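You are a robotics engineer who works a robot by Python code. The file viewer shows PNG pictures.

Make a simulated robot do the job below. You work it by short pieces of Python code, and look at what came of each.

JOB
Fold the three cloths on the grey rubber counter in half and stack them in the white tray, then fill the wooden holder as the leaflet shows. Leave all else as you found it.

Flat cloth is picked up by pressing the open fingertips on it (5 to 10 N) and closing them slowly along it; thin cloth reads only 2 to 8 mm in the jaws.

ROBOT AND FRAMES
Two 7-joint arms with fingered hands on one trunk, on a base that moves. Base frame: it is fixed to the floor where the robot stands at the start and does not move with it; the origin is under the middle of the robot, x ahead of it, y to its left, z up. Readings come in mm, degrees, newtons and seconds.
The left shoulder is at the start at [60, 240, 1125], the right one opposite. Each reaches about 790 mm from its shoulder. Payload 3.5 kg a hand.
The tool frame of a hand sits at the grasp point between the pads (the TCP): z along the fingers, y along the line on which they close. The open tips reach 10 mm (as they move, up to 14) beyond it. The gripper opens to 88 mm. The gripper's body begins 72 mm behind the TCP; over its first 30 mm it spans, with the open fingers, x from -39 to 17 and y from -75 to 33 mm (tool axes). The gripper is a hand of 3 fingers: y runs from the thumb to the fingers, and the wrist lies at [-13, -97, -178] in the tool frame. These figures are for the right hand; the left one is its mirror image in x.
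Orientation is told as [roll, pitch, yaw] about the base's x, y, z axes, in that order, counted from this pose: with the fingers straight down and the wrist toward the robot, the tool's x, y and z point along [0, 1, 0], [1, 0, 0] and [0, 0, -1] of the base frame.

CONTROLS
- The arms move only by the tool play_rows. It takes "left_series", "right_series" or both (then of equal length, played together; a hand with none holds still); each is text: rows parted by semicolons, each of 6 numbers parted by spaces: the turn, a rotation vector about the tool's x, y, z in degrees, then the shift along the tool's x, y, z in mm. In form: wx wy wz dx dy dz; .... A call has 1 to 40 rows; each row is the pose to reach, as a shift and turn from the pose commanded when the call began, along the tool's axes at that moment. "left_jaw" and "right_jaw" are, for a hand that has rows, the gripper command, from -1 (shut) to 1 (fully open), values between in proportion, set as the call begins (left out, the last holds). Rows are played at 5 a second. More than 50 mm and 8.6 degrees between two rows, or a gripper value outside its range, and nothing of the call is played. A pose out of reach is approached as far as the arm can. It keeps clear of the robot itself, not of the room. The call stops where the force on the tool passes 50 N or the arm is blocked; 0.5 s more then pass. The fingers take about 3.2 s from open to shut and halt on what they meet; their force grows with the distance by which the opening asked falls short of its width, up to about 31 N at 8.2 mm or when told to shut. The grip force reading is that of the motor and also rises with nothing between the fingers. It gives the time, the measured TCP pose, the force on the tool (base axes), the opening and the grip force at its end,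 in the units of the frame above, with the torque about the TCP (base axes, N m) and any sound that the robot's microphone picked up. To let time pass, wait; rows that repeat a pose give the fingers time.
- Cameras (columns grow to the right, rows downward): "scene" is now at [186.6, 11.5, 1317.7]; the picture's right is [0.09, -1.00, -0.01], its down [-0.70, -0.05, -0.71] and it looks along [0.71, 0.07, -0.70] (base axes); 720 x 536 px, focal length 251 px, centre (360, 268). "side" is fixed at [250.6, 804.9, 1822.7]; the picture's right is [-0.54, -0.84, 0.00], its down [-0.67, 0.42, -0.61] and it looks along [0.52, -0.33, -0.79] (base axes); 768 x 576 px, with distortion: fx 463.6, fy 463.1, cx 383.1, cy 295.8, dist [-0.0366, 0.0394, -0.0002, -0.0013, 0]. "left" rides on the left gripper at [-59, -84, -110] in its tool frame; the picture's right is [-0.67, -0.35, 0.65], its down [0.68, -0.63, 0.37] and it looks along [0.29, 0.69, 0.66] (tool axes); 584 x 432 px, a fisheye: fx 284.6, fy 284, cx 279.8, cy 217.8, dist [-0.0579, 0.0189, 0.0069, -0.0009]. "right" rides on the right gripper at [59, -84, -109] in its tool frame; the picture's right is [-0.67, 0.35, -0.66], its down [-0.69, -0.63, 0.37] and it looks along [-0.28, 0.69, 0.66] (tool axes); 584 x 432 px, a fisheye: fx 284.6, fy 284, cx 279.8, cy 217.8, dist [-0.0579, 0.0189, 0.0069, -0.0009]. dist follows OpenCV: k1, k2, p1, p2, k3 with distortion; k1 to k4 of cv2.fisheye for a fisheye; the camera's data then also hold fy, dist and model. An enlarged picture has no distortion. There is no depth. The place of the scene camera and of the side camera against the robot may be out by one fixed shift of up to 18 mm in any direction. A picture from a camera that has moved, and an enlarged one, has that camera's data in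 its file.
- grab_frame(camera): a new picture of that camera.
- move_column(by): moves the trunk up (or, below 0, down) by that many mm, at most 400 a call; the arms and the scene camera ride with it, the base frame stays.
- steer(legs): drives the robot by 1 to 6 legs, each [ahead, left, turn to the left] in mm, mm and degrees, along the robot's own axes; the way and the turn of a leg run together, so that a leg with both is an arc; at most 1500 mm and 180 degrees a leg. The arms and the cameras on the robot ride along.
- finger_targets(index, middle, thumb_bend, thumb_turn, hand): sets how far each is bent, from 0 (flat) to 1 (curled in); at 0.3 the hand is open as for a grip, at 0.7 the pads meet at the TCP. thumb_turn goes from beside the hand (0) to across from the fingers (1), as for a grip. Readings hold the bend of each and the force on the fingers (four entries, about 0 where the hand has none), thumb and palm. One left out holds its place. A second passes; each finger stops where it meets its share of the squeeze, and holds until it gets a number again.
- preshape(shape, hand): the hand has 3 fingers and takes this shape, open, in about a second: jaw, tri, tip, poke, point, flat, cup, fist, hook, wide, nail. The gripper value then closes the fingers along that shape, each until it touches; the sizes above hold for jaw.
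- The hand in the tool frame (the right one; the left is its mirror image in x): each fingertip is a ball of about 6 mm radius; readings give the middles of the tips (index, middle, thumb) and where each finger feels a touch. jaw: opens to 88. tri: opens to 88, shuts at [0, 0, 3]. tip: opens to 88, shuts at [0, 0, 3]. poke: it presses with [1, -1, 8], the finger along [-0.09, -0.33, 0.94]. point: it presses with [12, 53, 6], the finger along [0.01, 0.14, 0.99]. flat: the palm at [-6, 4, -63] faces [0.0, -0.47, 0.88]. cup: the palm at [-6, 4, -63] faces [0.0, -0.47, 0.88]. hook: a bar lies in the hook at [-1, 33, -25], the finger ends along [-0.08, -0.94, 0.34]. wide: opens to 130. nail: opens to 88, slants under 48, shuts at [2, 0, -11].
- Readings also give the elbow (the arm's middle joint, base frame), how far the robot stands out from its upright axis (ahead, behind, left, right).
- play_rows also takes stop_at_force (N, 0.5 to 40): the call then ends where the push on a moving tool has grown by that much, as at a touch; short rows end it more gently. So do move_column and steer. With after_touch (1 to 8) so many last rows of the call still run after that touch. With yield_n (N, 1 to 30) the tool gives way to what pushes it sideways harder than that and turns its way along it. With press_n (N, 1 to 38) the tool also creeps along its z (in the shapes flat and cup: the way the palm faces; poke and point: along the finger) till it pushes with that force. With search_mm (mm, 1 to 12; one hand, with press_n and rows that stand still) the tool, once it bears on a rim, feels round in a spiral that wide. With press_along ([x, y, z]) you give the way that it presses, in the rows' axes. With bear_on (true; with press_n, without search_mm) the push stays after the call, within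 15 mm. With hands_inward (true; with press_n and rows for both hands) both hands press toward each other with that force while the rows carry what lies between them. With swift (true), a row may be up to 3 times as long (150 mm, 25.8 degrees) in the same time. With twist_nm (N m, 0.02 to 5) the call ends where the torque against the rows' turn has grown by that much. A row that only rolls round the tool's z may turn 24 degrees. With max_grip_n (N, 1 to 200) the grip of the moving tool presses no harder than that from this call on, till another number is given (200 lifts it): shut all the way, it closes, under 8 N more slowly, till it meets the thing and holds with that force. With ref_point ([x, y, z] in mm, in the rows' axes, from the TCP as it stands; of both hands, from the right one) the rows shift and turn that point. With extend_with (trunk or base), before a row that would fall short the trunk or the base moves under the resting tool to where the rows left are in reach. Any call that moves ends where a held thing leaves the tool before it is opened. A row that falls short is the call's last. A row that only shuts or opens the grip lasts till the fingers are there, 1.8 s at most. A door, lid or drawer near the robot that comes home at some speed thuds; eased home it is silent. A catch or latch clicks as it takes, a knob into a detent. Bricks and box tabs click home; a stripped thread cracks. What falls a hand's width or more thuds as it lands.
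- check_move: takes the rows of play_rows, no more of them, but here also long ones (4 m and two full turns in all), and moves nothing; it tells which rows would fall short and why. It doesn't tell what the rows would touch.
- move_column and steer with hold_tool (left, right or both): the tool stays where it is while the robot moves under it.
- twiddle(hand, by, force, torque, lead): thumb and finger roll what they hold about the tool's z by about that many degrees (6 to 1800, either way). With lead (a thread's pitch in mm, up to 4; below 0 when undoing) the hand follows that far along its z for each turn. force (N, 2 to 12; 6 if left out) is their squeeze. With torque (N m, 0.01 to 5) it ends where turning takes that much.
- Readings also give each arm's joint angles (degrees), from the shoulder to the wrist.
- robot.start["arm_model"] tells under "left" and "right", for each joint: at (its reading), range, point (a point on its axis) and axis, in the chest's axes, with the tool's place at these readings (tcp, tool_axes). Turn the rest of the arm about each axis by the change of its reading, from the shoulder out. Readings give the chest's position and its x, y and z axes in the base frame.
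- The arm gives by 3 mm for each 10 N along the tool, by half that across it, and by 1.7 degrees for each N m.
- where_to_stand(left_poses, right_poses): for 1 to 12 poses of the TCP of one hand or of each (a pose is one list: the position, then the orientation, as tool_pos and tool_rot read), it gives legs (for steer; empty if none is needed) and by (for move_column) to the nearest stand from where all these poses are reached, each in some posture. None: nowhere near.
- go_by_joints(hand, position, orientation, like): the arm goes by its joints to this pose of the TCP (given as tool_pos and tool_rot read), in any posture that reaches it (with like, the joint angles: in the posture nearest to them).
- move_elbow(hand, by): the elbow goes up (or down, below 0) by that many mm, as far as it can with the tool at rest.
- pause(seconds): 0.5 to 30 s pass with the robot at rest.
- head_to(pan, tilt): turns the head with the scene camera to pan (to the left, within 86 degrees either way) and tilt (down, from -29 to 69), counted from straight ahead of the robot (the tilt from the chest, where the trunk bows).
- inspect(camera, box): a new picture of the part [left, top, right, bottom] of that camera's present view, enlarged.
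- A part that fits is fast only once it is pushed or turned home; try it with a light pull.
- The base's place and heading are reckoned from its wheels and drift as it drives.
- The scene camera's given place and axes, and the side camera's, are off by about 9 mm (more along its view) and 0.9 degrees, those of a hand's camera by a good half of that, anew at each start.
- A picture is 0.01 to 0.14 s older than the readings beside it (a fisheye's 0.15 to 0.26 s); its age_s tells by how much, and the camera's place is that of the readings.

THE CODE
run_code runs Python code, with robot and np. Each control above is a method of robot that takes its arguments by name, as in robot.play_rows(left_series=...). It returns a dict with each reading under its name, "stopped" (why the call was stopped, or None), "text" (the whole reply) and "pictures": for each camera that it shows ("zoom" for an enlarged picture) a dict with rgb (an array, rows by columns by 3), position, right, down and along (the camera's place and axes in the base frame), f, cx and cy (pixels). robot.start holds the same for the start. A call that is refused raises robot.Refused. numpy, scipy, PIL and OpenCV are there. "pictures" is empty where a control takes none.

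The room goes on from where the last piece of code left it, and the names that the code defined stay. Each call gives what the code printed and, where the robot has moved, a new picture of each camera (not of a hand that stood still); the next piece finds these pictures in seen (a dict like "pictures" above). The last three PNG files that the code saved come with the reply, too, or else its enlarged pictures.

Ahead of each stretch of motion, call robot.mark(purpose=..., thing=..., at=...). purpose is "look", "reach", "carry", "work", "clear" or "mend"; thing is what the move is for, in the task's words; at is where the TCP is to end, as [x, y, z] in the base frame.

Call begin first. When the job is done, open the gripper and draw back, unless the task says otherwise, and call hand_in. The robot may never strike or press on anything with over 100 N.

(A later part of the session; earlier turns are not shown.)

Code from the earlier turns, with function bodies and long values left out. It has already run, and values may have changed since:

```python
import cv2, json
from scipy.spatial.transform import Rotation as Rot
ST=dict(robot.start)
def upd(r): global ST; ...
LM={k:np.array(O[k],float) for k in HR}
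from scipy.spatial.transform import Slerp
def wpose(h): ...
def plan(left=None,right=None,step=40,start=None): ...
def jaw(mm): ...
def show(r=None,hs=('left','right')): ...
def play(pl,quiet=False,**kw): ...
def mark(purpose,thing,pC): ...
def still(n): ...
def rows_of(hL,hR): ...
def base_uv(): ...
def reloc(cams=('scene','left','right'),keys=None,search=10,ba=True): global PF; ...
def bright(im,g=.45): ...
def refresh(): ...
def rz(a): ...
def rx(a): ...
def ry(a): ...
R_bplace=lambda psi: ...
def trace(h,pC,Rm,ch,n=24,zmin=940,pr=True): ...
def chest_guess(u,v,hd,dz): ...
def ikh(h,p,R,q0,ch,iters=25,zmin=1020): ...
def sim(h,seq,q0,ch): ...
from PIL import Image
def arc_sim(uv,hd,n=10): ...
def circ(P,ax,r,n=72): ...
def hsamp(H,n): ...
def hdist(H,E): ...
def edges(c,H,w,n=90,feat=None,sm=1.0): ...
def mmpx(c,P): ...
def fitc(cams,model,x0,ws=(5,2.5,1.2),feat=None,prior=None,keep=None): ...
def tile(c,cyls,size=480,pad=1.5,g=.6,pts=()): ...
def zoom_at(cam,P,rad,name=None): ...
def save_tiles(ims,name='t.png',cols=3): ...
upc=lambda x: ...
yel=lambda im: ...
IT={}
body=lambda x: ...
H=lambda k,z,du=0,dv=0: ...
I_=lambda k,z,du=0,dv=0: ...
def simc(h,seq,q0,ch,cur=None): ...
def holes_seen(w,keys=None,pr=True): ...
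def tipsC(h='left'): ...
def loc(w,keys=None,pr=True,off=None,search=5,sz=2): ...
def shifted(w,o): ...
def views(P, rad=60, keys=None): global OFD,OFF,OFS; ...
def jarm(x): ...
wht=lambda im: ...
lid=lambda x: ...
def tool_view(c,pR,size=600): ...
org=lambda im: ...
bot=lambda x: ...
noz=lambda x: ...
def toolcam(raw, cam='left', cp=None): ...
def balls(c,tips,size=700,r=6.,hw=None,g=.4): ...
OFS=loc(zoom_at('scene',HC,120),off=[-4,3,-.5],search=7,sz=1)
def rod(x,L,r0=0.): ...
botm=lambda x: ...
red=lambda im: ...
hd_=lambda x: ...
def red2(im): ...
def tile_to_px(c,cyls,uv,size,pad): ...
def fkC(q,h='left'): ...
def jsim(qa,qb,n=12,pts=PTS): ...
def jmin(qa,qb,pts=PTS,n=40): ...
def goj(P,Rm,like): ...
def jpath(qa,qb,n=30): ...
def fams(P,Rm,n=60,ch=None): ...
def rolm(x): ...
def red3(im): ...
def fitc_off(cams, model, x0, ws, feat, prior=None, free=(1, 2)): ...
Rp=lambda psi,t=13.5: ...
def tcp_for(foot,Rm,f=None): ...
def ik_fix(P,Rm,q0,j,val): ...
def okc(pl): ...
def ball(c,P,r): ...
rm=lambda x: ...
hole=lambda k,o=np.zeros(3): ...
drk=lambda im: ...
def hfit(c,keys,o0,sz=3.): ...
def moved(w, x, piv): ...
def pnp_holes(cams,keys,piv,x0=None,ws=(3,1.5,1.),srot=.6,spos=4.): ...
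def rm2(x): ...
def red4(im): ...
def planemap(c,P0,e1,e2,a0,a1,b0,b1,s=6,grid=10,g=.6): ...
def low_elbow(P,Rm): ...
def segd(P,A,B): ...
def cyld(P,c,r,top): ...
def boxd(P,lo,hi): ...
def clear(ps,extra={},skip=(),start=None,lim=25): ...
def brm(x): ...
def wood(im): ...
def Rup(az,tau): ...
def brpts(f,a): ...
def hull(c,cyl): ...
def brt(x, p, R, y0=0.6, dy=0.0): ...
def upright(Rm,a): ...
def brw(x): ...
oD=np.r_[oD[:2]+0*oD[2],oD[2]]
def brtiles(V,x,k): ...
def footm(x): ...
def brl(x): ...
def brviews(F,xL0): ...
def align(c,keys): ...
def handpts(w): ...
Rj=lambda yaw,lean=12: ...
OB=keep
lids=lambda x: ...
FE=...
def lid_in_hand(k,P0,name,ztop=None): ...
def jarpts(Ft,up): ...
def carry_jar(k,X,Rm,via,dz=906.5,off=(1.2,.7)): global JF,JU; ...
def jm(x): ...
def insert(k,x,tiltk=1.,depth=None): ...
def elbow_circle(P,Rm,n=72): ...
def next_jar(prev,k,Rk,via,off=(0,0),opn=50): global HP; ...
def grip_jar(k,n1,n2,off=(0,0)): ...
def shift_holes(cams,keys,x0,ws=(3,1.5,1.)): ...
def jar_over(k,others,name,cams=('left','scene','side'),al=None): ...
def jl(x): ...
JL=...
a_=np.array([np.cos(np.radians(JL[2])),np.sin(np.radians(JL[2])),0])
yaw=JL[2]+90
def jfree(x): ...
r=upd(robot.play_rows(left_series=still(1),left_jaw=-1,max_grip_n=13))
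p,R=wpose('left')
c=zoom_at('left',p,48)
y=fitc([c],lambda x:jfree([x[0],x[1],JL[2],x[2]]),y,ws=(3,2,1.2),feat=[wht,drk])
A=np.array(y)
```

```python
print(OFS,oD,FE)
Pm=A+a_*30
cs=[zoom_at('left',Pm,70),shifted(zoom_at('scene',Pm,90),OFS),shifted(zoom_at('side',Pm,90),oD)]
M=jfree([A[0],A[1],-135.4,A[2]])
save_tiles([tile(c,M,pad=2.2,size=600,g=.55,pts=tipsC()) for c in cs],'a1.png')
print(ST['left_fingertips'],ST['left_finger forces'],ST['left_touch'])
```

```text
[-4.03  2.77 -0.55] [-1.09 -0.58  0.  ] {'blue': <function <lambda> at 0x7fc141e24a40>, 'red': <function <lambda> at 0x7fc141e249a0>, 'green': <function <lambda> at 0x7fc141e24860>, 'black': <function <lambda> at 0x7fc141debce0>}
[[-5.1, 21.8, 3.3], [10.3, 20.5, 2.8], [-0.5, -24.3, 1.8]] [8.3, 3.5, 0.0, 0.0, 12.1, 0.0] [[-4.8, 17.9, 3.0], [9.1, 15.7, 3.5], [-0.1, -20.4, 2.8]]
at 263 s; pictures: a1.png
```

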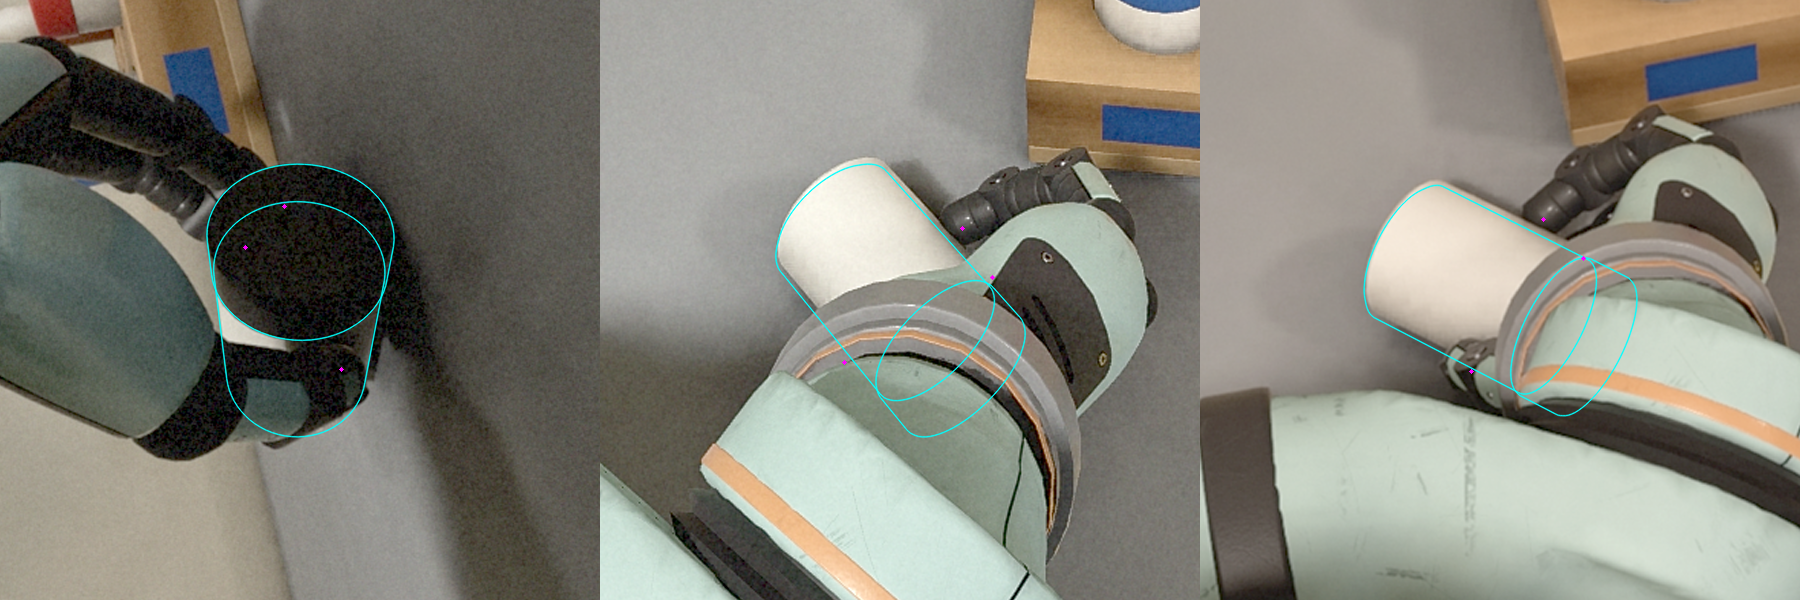

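```python
p,R=wpose('left'); JF=R.T@(A-p); JU=R.T@a_; print(JF.round(1),JU.round(3))
OB.pop('lying',None); HP=handpts(31)
Rend=upright(Rj(yaw,-45),JU); sl=Slerp([0,1],Rot.from_matrix([R,Rend]))
def lowest(Rm,F=None,U=None):
    F=JF if F is None else F; U=JU if U is None else U
    a=Rm@U; f=Rm@F; s=np.sqrt(max(1-a[2]**2,0))
    return min(f[2]-19*s,f[2]+59.1*a[2]-19.5*s)
ss=np.array([0,.015,.05,.105,.17,.24,.31,.38,.45,.52,.59,.66,.73,.8,.87,.93,.975,1,1,1])
cl=np.r_[1.5,3.5,5,np.ones(len(ss)-3)*5.5]
ps=[]
for s,c in zip(ss,cl):
    Rm=sl(s).as_matrix(); xy=p[:2]+(np.array([655,802.])-p[:2])*s
    ps.append((np.r_[xy,862.4+c-lowest(Rm)],Rm))
print([round(w[0][2],1) for w in ps])
m=clear(ps,lim=60); s=okc({'left':ps}); print(m,s,[int(low_elbow(*w)[2]) for w in ps])
```

```text
[25.6 -2.9 26.6] [-0.71  0.   -0.71]
[np.float64(884.1), np.float64(886.4), np.float64(889.9), np.float64(893.4), np.float64(896.6), np.float64(899.8), np.float64(902.6), np.float64(904.9), np.float64(906.8), np.float64(908.3), np.float64(909.2), np.float64(909.7), np.float64(909.6), np.float64(909.1), np.float64(908.0), np.float64(906.7), np.float64(905.6), np.float64(904.8), np.float64(904.8), np.float64(904.8)]
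{'holder': (23.1, 'pip', [655.0, 802.0, 905.0]), 'counter': (8.5, 'tipI', [661.0, 802.0, 883.0]), 'in_blue': (44.9, 'pip', [657.0, 802.0, 910.0])}
8.5 ok [911, 910, 910, 909, 908, 908, 909, 910, 911, 913, 915, 917, 918, 920, 922, 923, 924, 924, 924, 924]
at 263 s; pictures: scene, side
```

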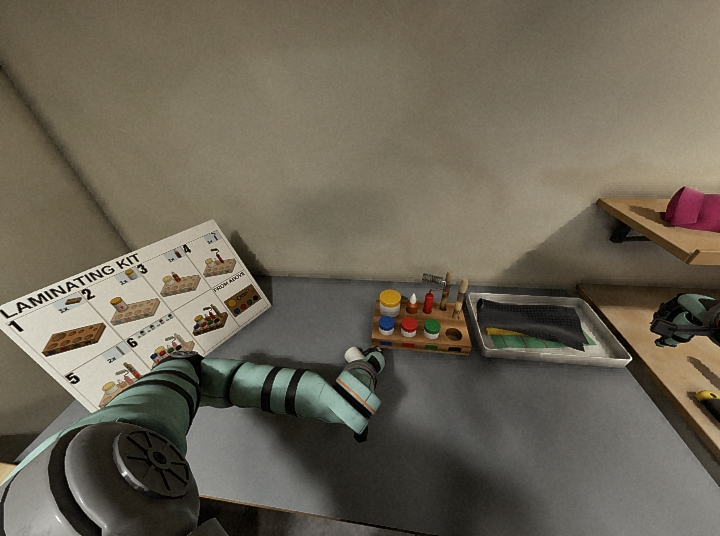

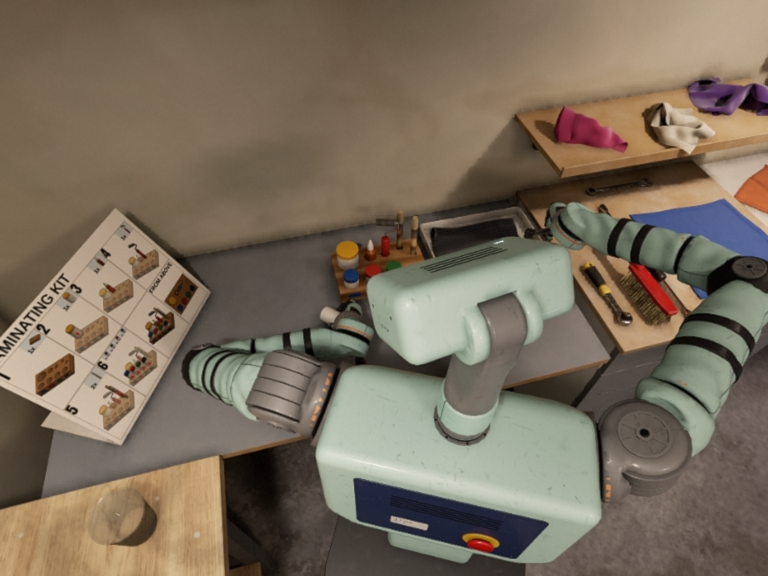

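```python
mark('mend','black-lid jar',ps[-1][0]-[0,0,5]); r=play({'left':ps}); print(ST['left_touch'])
p,R=wpose('left'); F=p+R@JF; U=R@JU; print(F.round(1),U.round(3))
cs=[zoom_at('left',F+[0,0,30],70),shifted(zoom_at('scene',F+[0,0,30],90),OFS),shifted(zoom_at('side',F+[0,0,30],90),oD)]
x0=[F[0],F[1],F[2],U[0]*59,U[1]*59,19]
save_tiles([tile(c,jm(x0),pad=1.8,size=600,g=.55,pts=tipsC()) for c in cs],'a2.png')
```

```text
stopped: None ["left joints allow a turn about the tool's z of: [60.0, -150.0]"]
left C [655.5 802.5 905.5] rpy [-44.9  -0.1 -45. ] F [ 1.5 -0.1  0.1] w 30.0 g 12.7 elb [ 484. 1144. 1104.] q [4.5, 71.3, -19.4, 102.2, 133.3, -49.1, 0.3]
    tips [[-5.2, 21.0, 3.6], [10.3, 20.5, 2.8], [0.6, -24.0, 2.7]] ff [8.6, 3.6, 0.0, 0.0, 12.5, 0.1]
base [182.7 715.9] -27.9 chest [ 179.  716. 1212.] t 266.6
[[-5.3, 16.6, 3.1], [9.3, 16.5, 3.5], [0.6, -20.5, 2.8]]
[653.  804.  868.6] [-0. -0.  1.]
at 267 s; pictures: scene, left, side, a2.png
```

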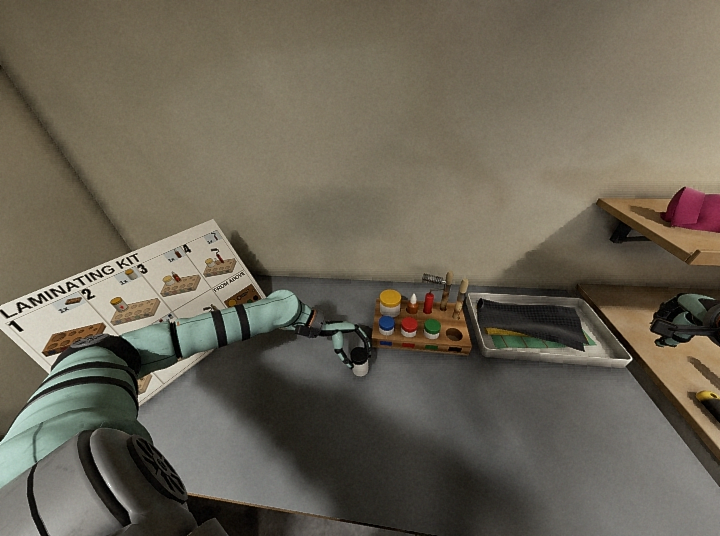

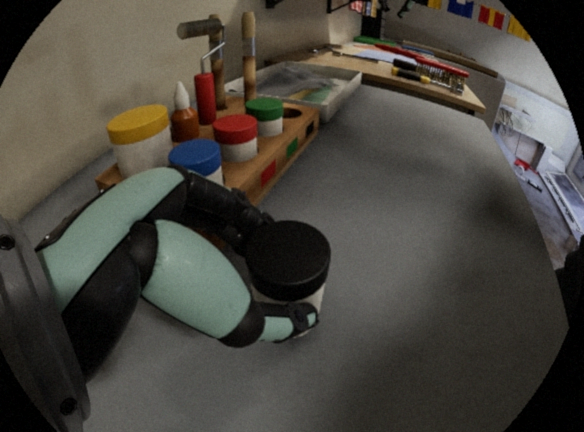

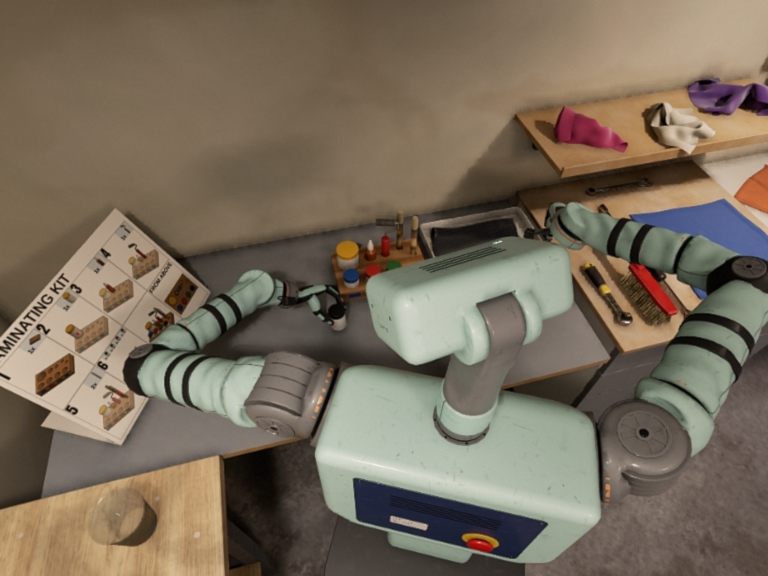

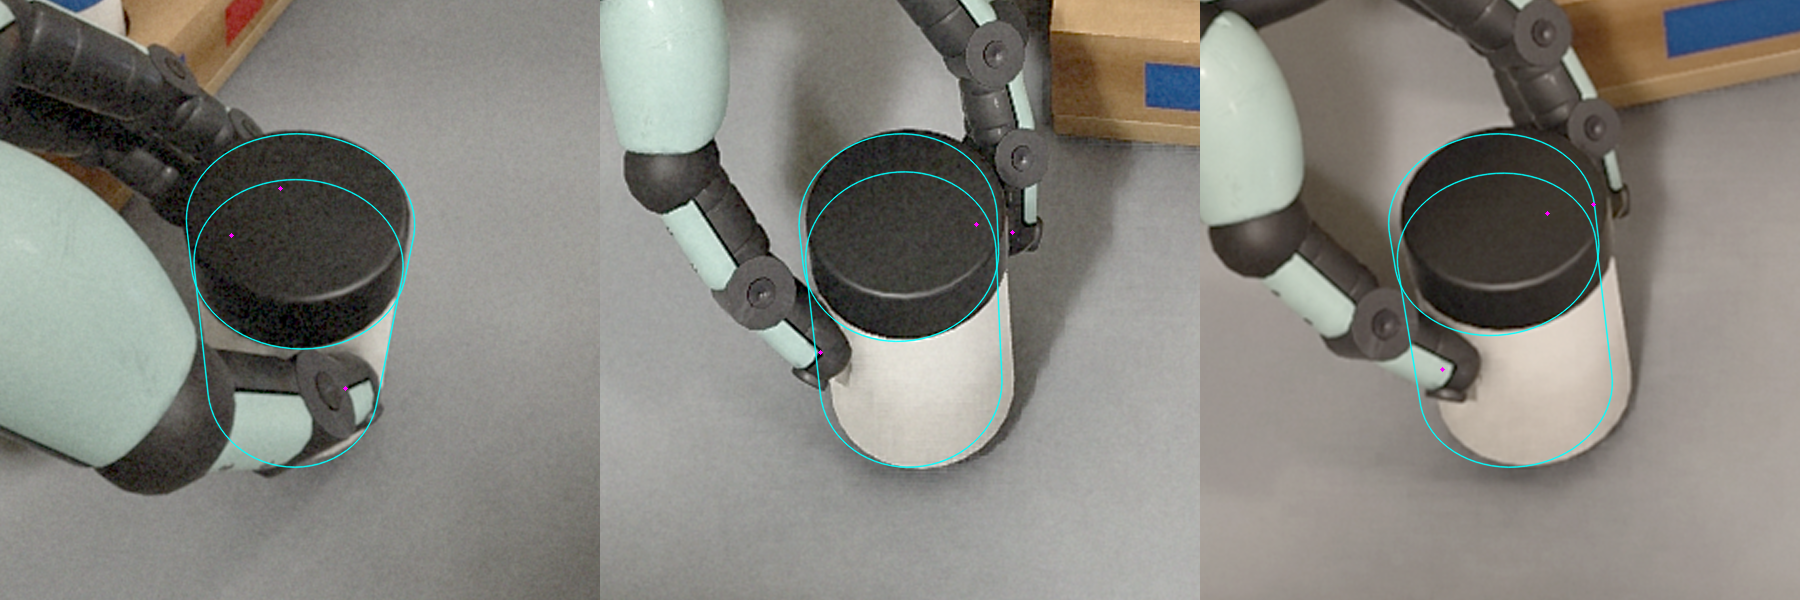

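```python
res=[]
for c in cs:
    x=fitc([c],lambda y:jm([y[0],y[1],F[2],y[2],y[3],19.05]),[F[0]+.5,F[1]-1.5,0,0],ws=(3.5,2,1.2),feat=[wht,FE['black']]); res.append(x)
    print('tilt',np.degrees(x[2:4]/59).round(1))
save_tiles([tile(c,jm([y[0],y[1],F[2],y[2],y[3],19.05]),pad=1.4,size=600,g=.55) for c,y in zip(cs,res)],'a3.png')
```

```text
fit [652.6 801.8   1.4   2.3] res [0.3, 0.04]
tilt [1.4 2.2]
fit [652.9 801.5   1.1   1.1] res [0.06, 0.19]
tilt [1.1 1.1]
fit [652.4 800.4   1.5   1. ] res [0.07, 0.11]
tilt [1.4 1. ]
at 267 s; pictures: a3.png
```

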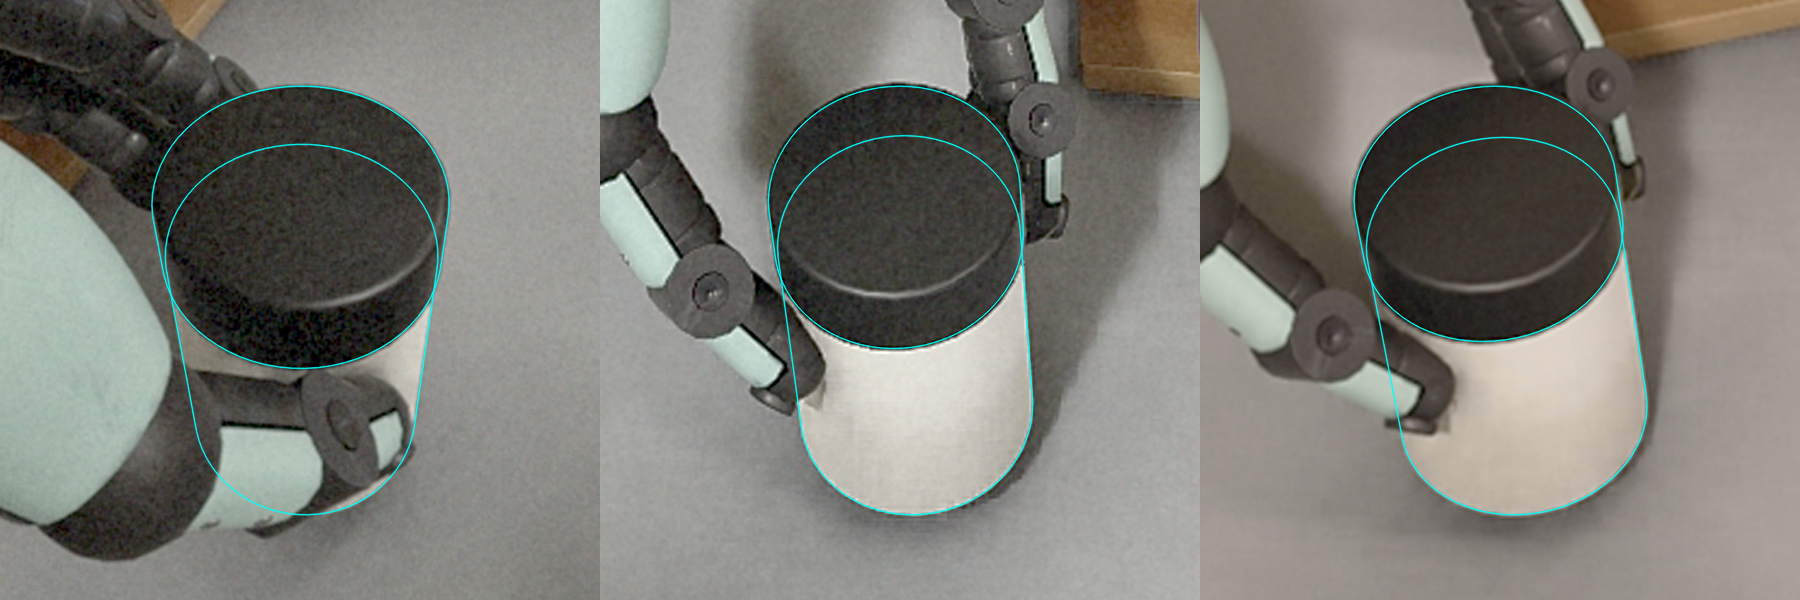

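```python
p,R=wpose('left'); Fx=np.array([652.7,801.6,F[2]]); JF=R.T@(Fx-p); a=np.array([1.3,1.3,59.]); JU=R.T@(a/np.linalg.norm(a)); Rm=upright(R,JU)
sl=Slerp([0,1],Rot.from_matrix([R,Rm]))
ps=[(tcp_for([653.3,802.2,z],sl(s).as_matrix(),JF),sl(s).as_matrix()) for z,s in [(867,.5),(864.8,1),(863,1),(861.9,1),(861.3,1)]]
print([w[0].round(1) for w in ps], okc({'left':ps}))
r=play({'left':ps},stop_at_force=5); print(ST['left_touch'])
p,R=wpose('left'); F=p+R@JF; print(F.round(1))
cs=[zoom_at('left',F+[0,0,30],70),shifted(zoom_at('scene',F+[0,0,30],90),OFS),shifted(zoom_at('side',F+[0,0,30],90),oD)]
res=[fitc([c],lambda y:jm([y[0],y[1],862.4,y[2],y[3],19.05]),[F[0],F[1],0,0],ws=(3.5,2,1.2),feat=[wht,FE['black']]) for c in cs]
save_tiles([tile(c,jm([y[0],y[1],862.4,y[2],y[3],19.05]),pad=1.6,size=600,g=.55) for c,y in zip(cs,res)],'a3.png')
```

```text
[array([655.7, 802.6, 903.9]), array([655.3, 802.2, 901.8]), array([655.3, 802.2, 900. ]), array([655.3, 802.2, 898.9]), array([655.3, 802.2, 898.3])] ok
stopped: None ["left joints allow a turn about the tool's z of: [70.0, -150.0]"]
left C [655.1 802.7 898.1] rpy [-43.4  -0.2 -45. ] F [1.9 0.8 0.8] w 30.0 g 13.6 elb [ 483. 1144. 1103.] q [4.5, 71.0, -20.2, 102.4, 131.1, -47.9, 0.1]
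    tips [[-5.2, 21.0, 3.6], [9.0, 20.0, 2.7], [0.6, -24.0, 2.7]] ff [8.7, 4.2, 0.0, 0.0, 12.6, 0.0]
base [182.7 715.9] -27.9 chest [ 178.  716. 1212.] t 268.0
[[-4.6, 17.3, 2.6], [8.3, 15.9, 3.9], [-0.8, -19.5, 2.4]]
[653.1 802.4 861.1]
fit [652.7 804.    0.3   0.5] res [0.42, 0.15]
fit [652.9 802.4  -0.8  -0.1] res [0.09, 0.17]
fit [652.5 801.6  -0.4  -0.3] res [0.07, 0.08]
at 268 s; pictures: scene, left, side, a3.png
```

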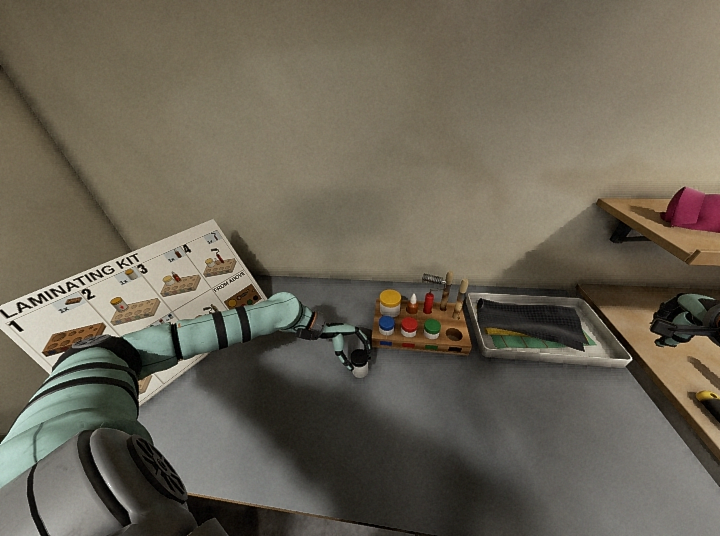

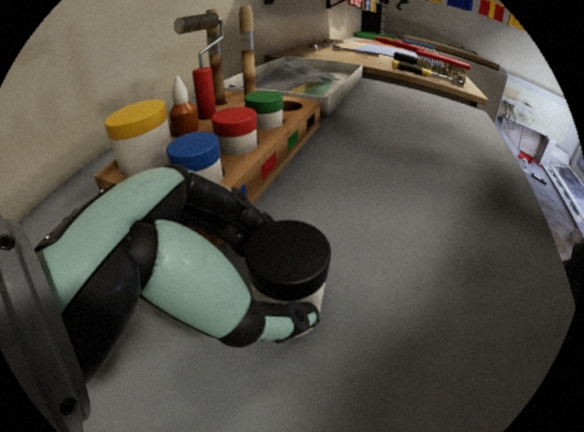

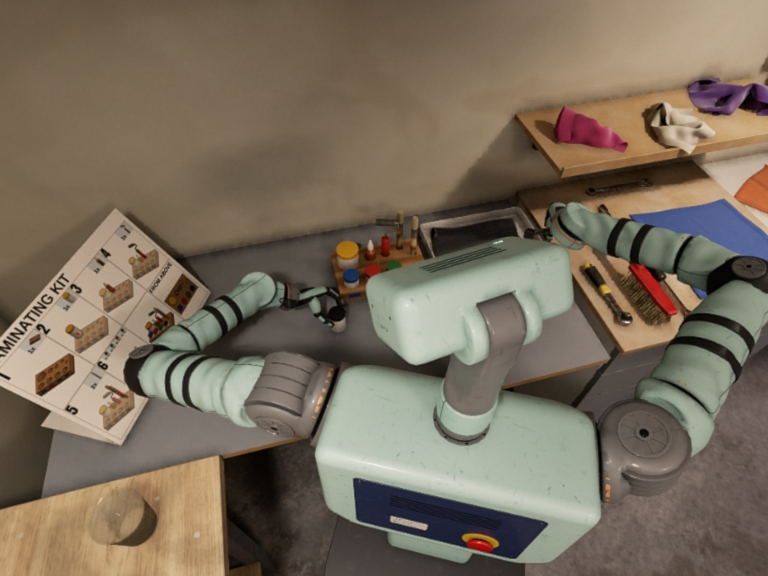

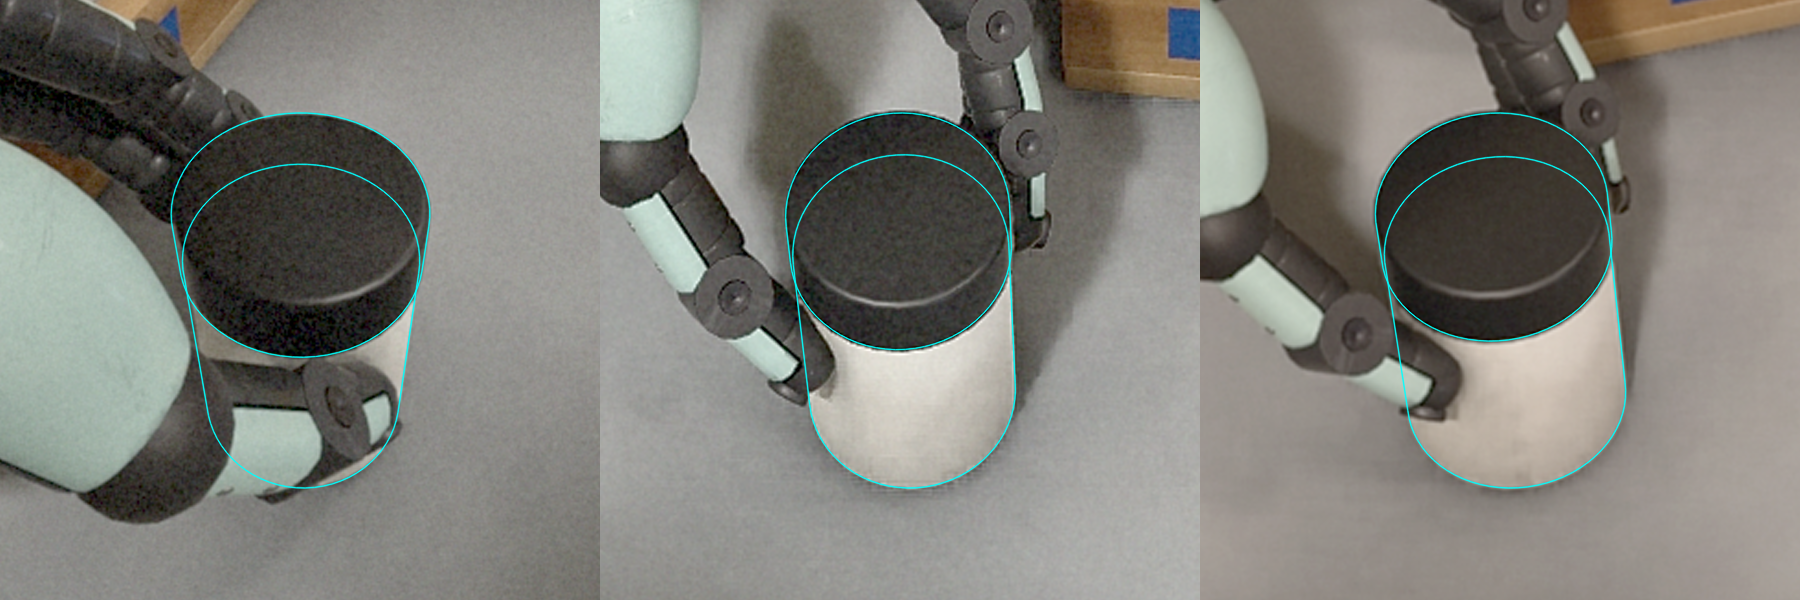

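```python
IT['black']=np.array([652.8,802.8,909.1,921.5,19.42])
p,R=wpose('left'); Rg=Rj(-50,3); sl=Slerp([0,1],Rot.from_matrix([R,Rg]))
pg=np.array([652.8,802.8,912.8])-Rg@np.array([1.3,-.9,3.]); print(pg.round(1))
ss=[0,.04,.14,.29,.45,.61,.76,.89,.97,1,1,1]
ps=[(p+(pg-p)*min(1,s*1.15),sl(s).as_matrix()) for s in ss]
HP=handpts(56)
def dj(X,c=(652.8,802.8),zt=921.5):
    dr=np.hypot(X[0]-c[0],X[1]-c[1])-19.5; dz=X[2]-zt
    return np.hypot(max(dr,0),max(dz,0))+min(max(dr,dz),0)
OB['black']=dj
m=clear(ps[1:],lim=40); s=okc({'left':ps}); print(m,s)
if s=='ok' and m>2:
    mark('mend','black-lid jar',pg); r=play({'left':ps},left_jaw=jaw(56))
    X=lid_in_hand('black',I_('black',921.),'a4.png')
```

```text
[652.3 801.2 915.7]
{'holder': (15.4, 'pip', [655.0, 803.0, 898.0]), 'counter': (21.7, 'tipF', [655.0, 803.0, 898.0]), 'in_blue': (39.1, 'pip', [655.0, 803.0, 899.0]), 'black': (7.3, 'tipT', [655.0, 803.0, 899.0])}
7.3 ok
stopped: None ["left joints allow a turn about the tool's z of: [270.0, -70.0]"]
left C [652.4 800.7 915.4] rpy [  3.4   0.2 -50.1] F [ 0.7  0.7 -1.2] w 56.2 g 0.1 elb [ 515. 1138. 1156.] q [16.1, 81.1, -32.2, 130.6, 60.5, -58.7, 53.3]
    tips [[-5.4, 33.7, 4.2], [9.4, 33.9, 2.5], [-0.6, -34.5, 3.4]] ff [0.1, 0.0, 0.0, 0.1, 0.1, 0.1]
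base [182.7 715.9] -27.9 chest [ 179.  715. 1212.] t 271.8
fit [650.9 802.3] res [0.17]
lid middle in tool [-0.1 -2.2  0.7]
at 272 s; pictures: scene, left, side, a4.png
```

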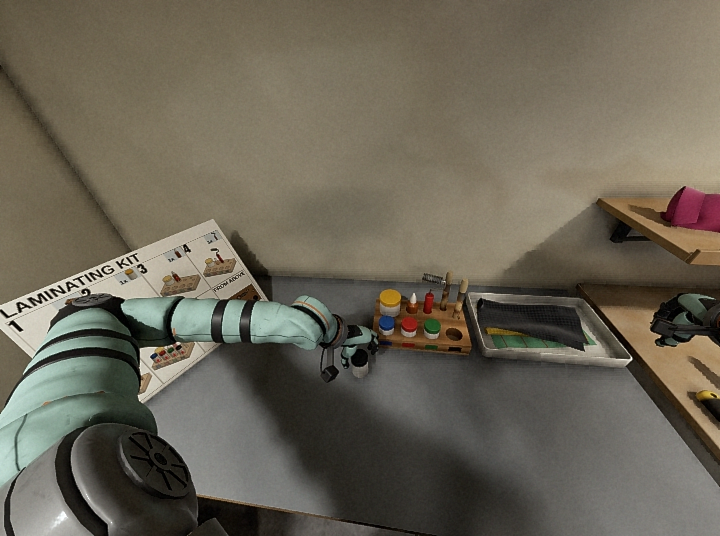

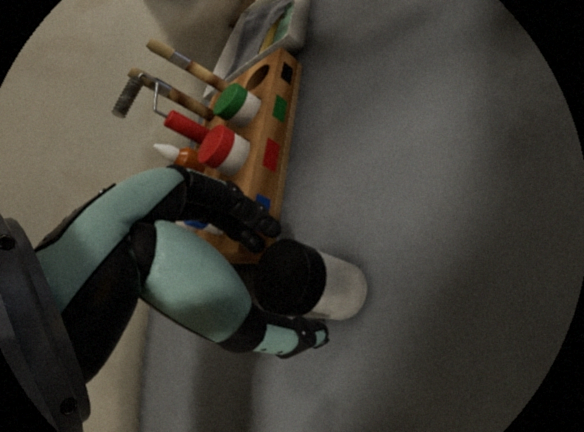

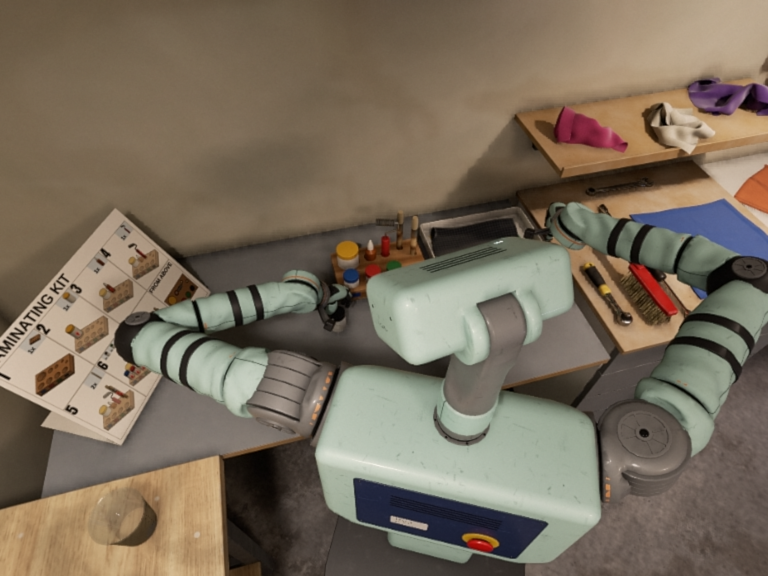

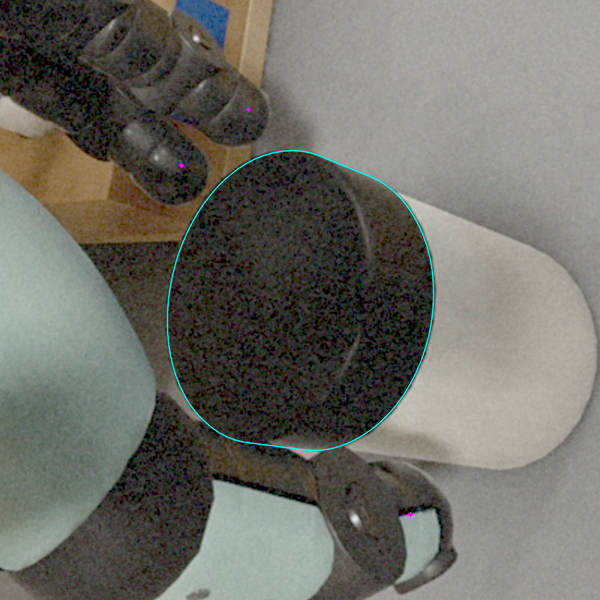

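```python
r=upd(robot.play_rows(left_series=still(1),left_jaw=-1,max_grip_n=13)); show(r,['left']); print(ST['left_touch'])
X=lid_in_hand('black',np.array([651.5,802.,921.]),'a4.png')
```

```text
stopped: None ["left joints allow a turn about the tool's z of: [270.0, -70.0]"]
left C [652.4 800.8 915.3] rpy [  3.3   0.2 -50.1] F [ 0.9  0.8 -1.2] w 30.2 g 13.1 elb [ 515. 1138. 1156.] q [16.1, 81.1, -32.2, 130.5, 60.5, -58.7, 53.3]
    tips [[-4.7, 20.7, 4.2], [10.0, 19.6, 2.8], [0.2, -23.9, 3.2]] ff [8.1, 4.1, 0.0, 0.1, 12.7, 0.0]
base [182.7 715.9] -27.9 chest [ 179.  715. 1212.] t 273.7
[[-5.4, 17.9, 4.3], [7.9, 17.0, 2.8], [0.0, -20.0, 3.3]]
fit [652.6 802.8] res [0.24]
lid middle in tool [ 1.4 -1.5  0.7]
at 274 s; pictures: scene, left, side, a4.png
```

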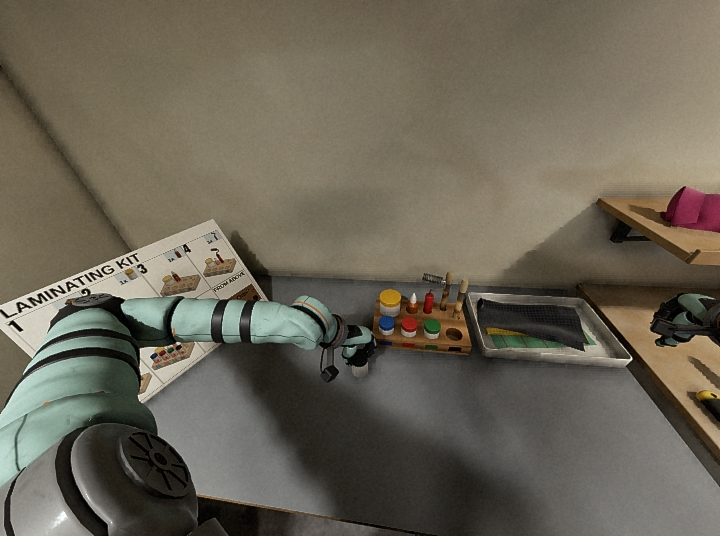

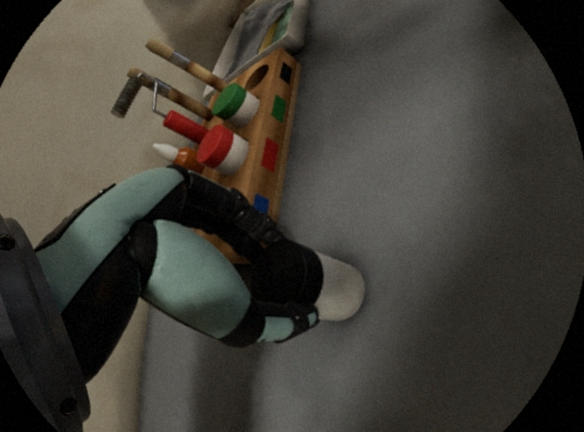

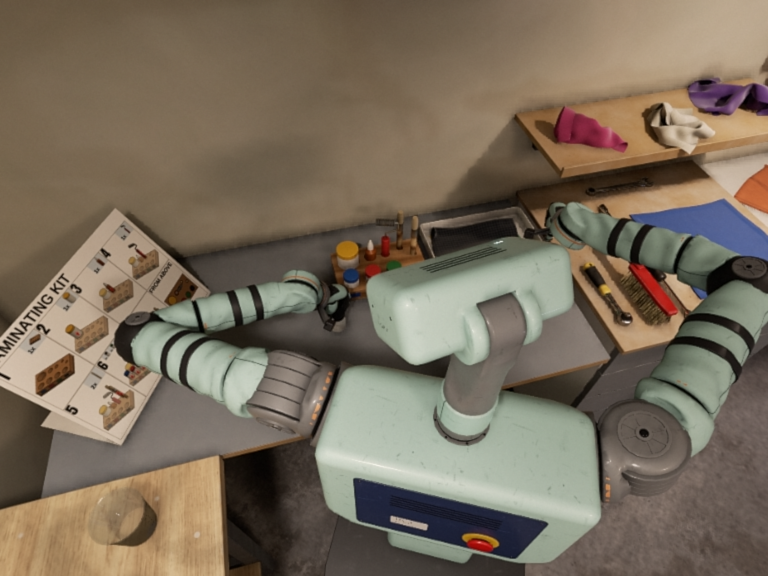

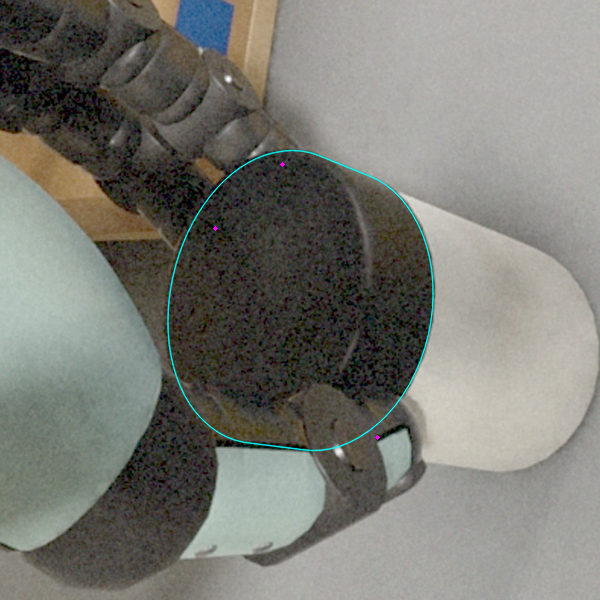

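```python
p,R=wpose('left'); X=np.array([652.6,802.8,921.3]); JF=R.T@(X-[0,0,59.1]-p); JU=R.T@np.array([0,0,1.]); OB.pop('black',None)
for yw in (-45,-50,-55,-60,-65,-70):
    Rm=upright(Rj(yw,3),JU); t=tcp_for(H('black',870),Rm,JF); print(yw,t.round(1))
    for w in (31,50):
        HP=handpts(w); clear([(t+[0,0,37],Rm),(t,Rm)],skip=('counter',),start=(t+[0,0,37],Rm),lim=16)
print({k:LM[k].round(1) for k in LM if k.startswith('hole')})
```

```text
-45 [752.5 574.2 923.1]
{'holder': (13.7, 'tipT', [752.0, 574.0, 923.0]), 'brushB': (6.5, 'b0', [752.0, 574.0, 951.0])}
{'holder': (13.7, 'tipI', [752.0, 574.0, 923.0]), 'brushB': (6.5, 'b0', [752.0, 574.0, 951.0]), 'in_green': (15.8, 'tipT', [752.0, 574.0, 932.0])}
-50 [752.3 574.2 923.1]
{'holder': (13.7, 'tipT', [752.0, 574.0, 923.0]), 'brushB': (4.0, 'b0', [752.0, 574.0, 951.0])}
{'holder': (13.7, 'tipI', [752.0, 574.0, 923.0]), 'brushB': (4.0, 'b0', [752.0, 574.0, 951.0]), 'in_green': (13.2, 'tipT', [752.0, 574.0, 932.0])}
-55 [752.1 574.2 923.1]
{'holder': (13.7, 'tipT', [752.0, 574.0, 923.0]), 'brushB': (2.8, 'b0', [752.0, 574.0, 951.0]), 'in_green': (14.6, 'ipT', [752.0, 574.0, 923.0])}
{'holder': (13.7, 'tipI', [752.0, 574.0, 923.0]), 'brushB': (2.8, 'b0', [752.0, 574.0, 951.0]), 'in_green': (10.7, 'tipT', [752.0, 574.0, 932.0])}
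-60 [751.9 574.2 923.1]
{'holder': (13.7, 'tipT', [752.0, 574.0, 923.0]), 'brushB': (3.3, 'b0', [752.0, 574.0, 923.0]), 'in_green': (12.8, 'ipT', [752.0, 574.0, 923.0])}
{'holder': (13.7, 'tipI', [752.0, 574.0, 923.0]), 'brushB': (3.3, 'b0', [752.0, 574.0, 923.0]), 'in_green': (8.3, 'tipT', [752.0, 574.0, 932.0])}
-65 [751.8 574.3 923.1]
{'holder': (13.7, 'tipT', [752.0, 574.0, 923.0]), 'brushB': (5.4, 'b0', [752.0, 574.0, 923.0]), 'in_green': (11.1, 'ipT', [752.0, 574.0, 923.0])}
{'holder': (13.7, 'tipI', [752.0, 574.0, 923.0]), 'brushB': (5.4, 'b0', [752.0, 574.0, 923.0]), 'in_green': (6.1, 'tipT', [752.0, 574.0, 932.0])}
-70 [751.6 574.4 923.1]
{'holder': (13.7, 'tipT', [752.0, 574.0, 923.0]), 'brushB': (8.6, 'b0', [752.0, 574.0, 923.0]), 'in_green': (9.6, 'ipT', [752.0, 574.0, 923.0])}
{'holder': (13.7, 'tipI', [752.0, 574.0, 923.0]), 'brushB': (8.6, 'b0', [752.0, 574.0, 923.0]), 'in_green': (4.1, 'tipT', [752.0, 574.0, 932.0])}
{'hole_y': array([821.9, 739.2, 899.8]), 'hole_bot': array([826.4, 679.2, 899.8]), 'hole_rol': array([826.5, 637. , 899.8]), 'hole_b1': array([838.9, 593. , 899.8]), 'hole_b2': array([810.8, 562.8, 899.8]), 'hole_blue': array([751.5, 744.7, 899.8]), 'hole_red': array([751.9, 688.5, 899.8]), 'hole_green': array([752.2, 632.4, 899.8]), 'hole_black': array([752.4, 576.2, 899.8])}
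at 274 s; pictures: none, as the robot has not moved
```

```python
HP=handpts(31)
p,R=wpose('left'); Rm=upright(Rj(-45,3),JU); hov=tcp_for(H('black',906.5,.9,-.2),Rm,JF); sl=Slerp([0,1],Rot.from_matrix([R,Rm]))
via=[(656,770,930),(666,690,933),(678,622,950),(700,590,964),(730,578,964)]; n=len(via)
first=[(p+[0,0,2],R),(p+[0,-1,8],R)]
way=[(np.array(v,float),sl((i+.5)/(n+.3)).as_matrix()) for i,v in enumerate(via)]+[(hov,Rm)]
pl=plan(left=way,step=30,start={'left':first[-1]}); pl['left']=first+pl['left']+[pl['left'][-1]]*2
ex={'rim%d'%i:(JF+19*(R.T@np.array([np.cos(t),np.sin(t),0])),0) for i,t in enumerate(np.linspace(0,2*np.pi,12,endpoint=False))}
ex.update({'rimb%d'%i:(JF+20*JU+19*(R.T@np.array([np.cos(t),np.sin(t),0])),0) for i,t in enumerate(np.linspace(0,2*np.pi,12,endpoint=False))})
m=clear(pl['left'],ex,skip=('counter',)); s=okc({'left':pl['left']+[(hov-[0,0,37],Rm)]}); print(m,s,len(pl['left']),min(int(low_elbow(*w)[2]) for w in pl['left']))
print([w[0].round(0).tolist() for w in pl['left']])
if s=='ok' and m>4:
    mark('carry','black-lid jar',hov-[0,0,36]); r=play(pl); print(ST['left_touch'])
```

```text
{'holder': (6.5, 'rim11', [753.0, 574.0, 960.0]), 'brushB': (8.1, 'b0', [753.0, 574.0, 960.0]), 'in_green': (17.7, 'rimb2', [737.0, 577.0, 963.0])}
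6.5 ok 16 913
[[652.0, 801.0, 917.0], [652.0, 800.0, 923.0], [654.0, 785.0, 927.0], [657.0, 763.0, 930.0], [660.0, 736.0, 931.0], [663.0, 709.0, 932.0], [667.0, 682.0, 934.0], [671.0, 656.0, 939.0], [676.0, 630.0, 947.0], [685.0, 607.0, 957.0], [703.0, 588.0, 964.0], [728.0, 578.0, 964.0], [746.0, 575.0, 962.0], [753.0, 574.0, 960.0], [753.0, 574.0, 960.0], [753.0, 574.0, 960.0]]
stopped: None ["left joints allow a turn about the tool's z of: [100.0, -90.0]"]
left C [752.8 573.4 960.5] rpy [  3.    0.1 -45.3] F [ 0.4  0.5 -1.6] w 28.9 g 12.8 elb [ 615.  913. 1100.] q [57.2, 41.3, -45.4, 92.2, 67.4, -84.7, 58.9]
    tips [[-6.0, 20.2, 3.1], [9.4, 21.4, 4.0], [0.2, -23.9, 3.2]] ff [8.2, 6.4, 0.0, 0.0, 12.8, 0.1]
base [182.7 715.9] -27.9 chest [ 179.  714. 1212.] t 277.0
[[-4.7, 16.2, 3.7], [8.1, 16.7, 4.3], [0.7, -20.7, 3.4]]
at 277 s; pictures: scene, left, side
```

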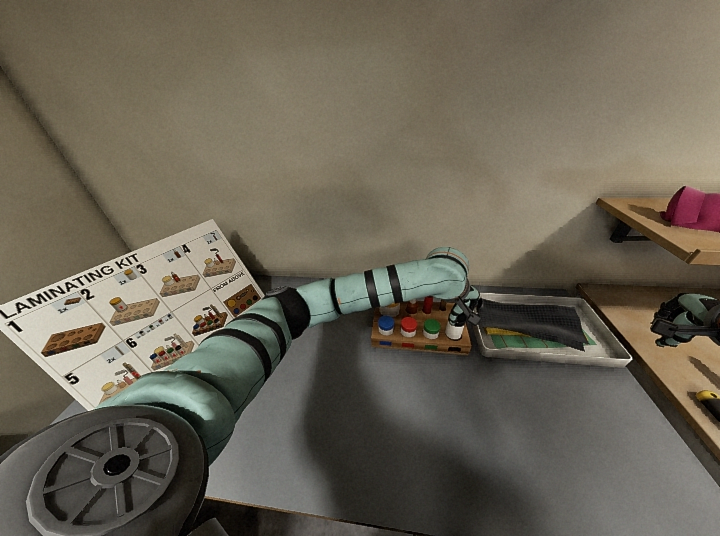

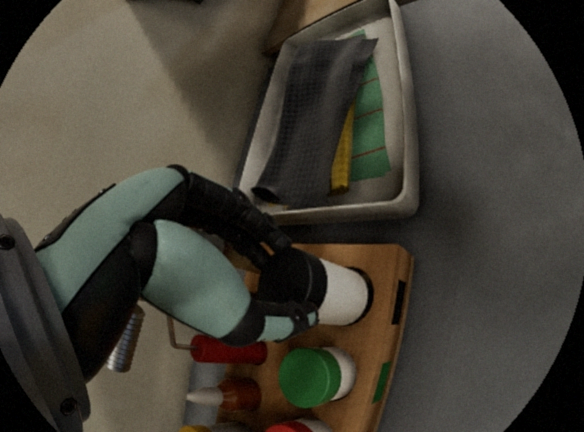

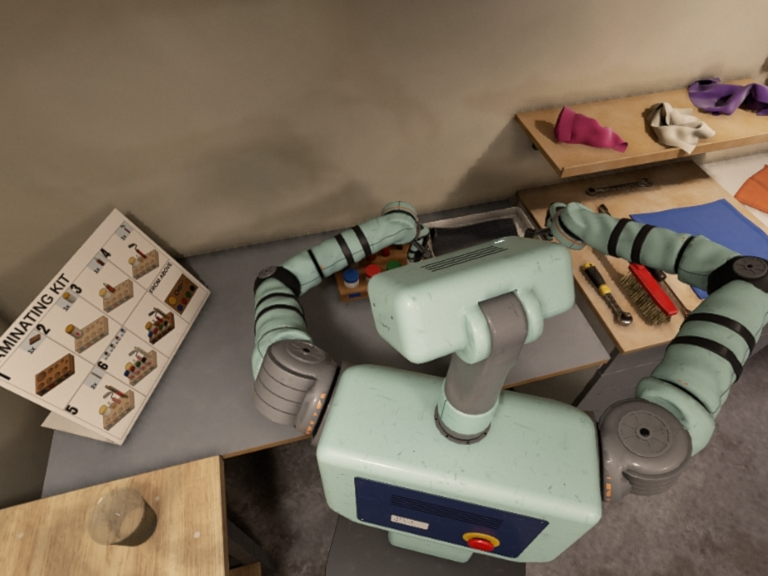

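```python
p,R=wpose('left'); F=p+R@JF; print('kin',(F-H('black',0)).round(1))
cf=zoom_at('left',F+[0,0,15],55); cs_=shifted(zoom_at('scene',F+[0,0,15],60),OFS+[1,0,0])
x0=[F[0],F[1],F[2],0,0,19.05]
save_tiles([tile(c,jm(x0)+hole('black'),pad=1.4,size=800,g=.55) for c in (cf,cs_)],'a5.png',cols=2)
Image.fromarray(np.hstack([cv2.resize(np.ascontiguousarray(bright(c['rgb'],.55)),(800,int(800*c['rgb'].shape[0]/c['rgb'].shape[1])))[:590] for c in (cf,cs_)])).save('a6.png')
```

```text
kin [  0.2  -1.  907.4]
at 277 s; pictures: a5.png, a6.png
```

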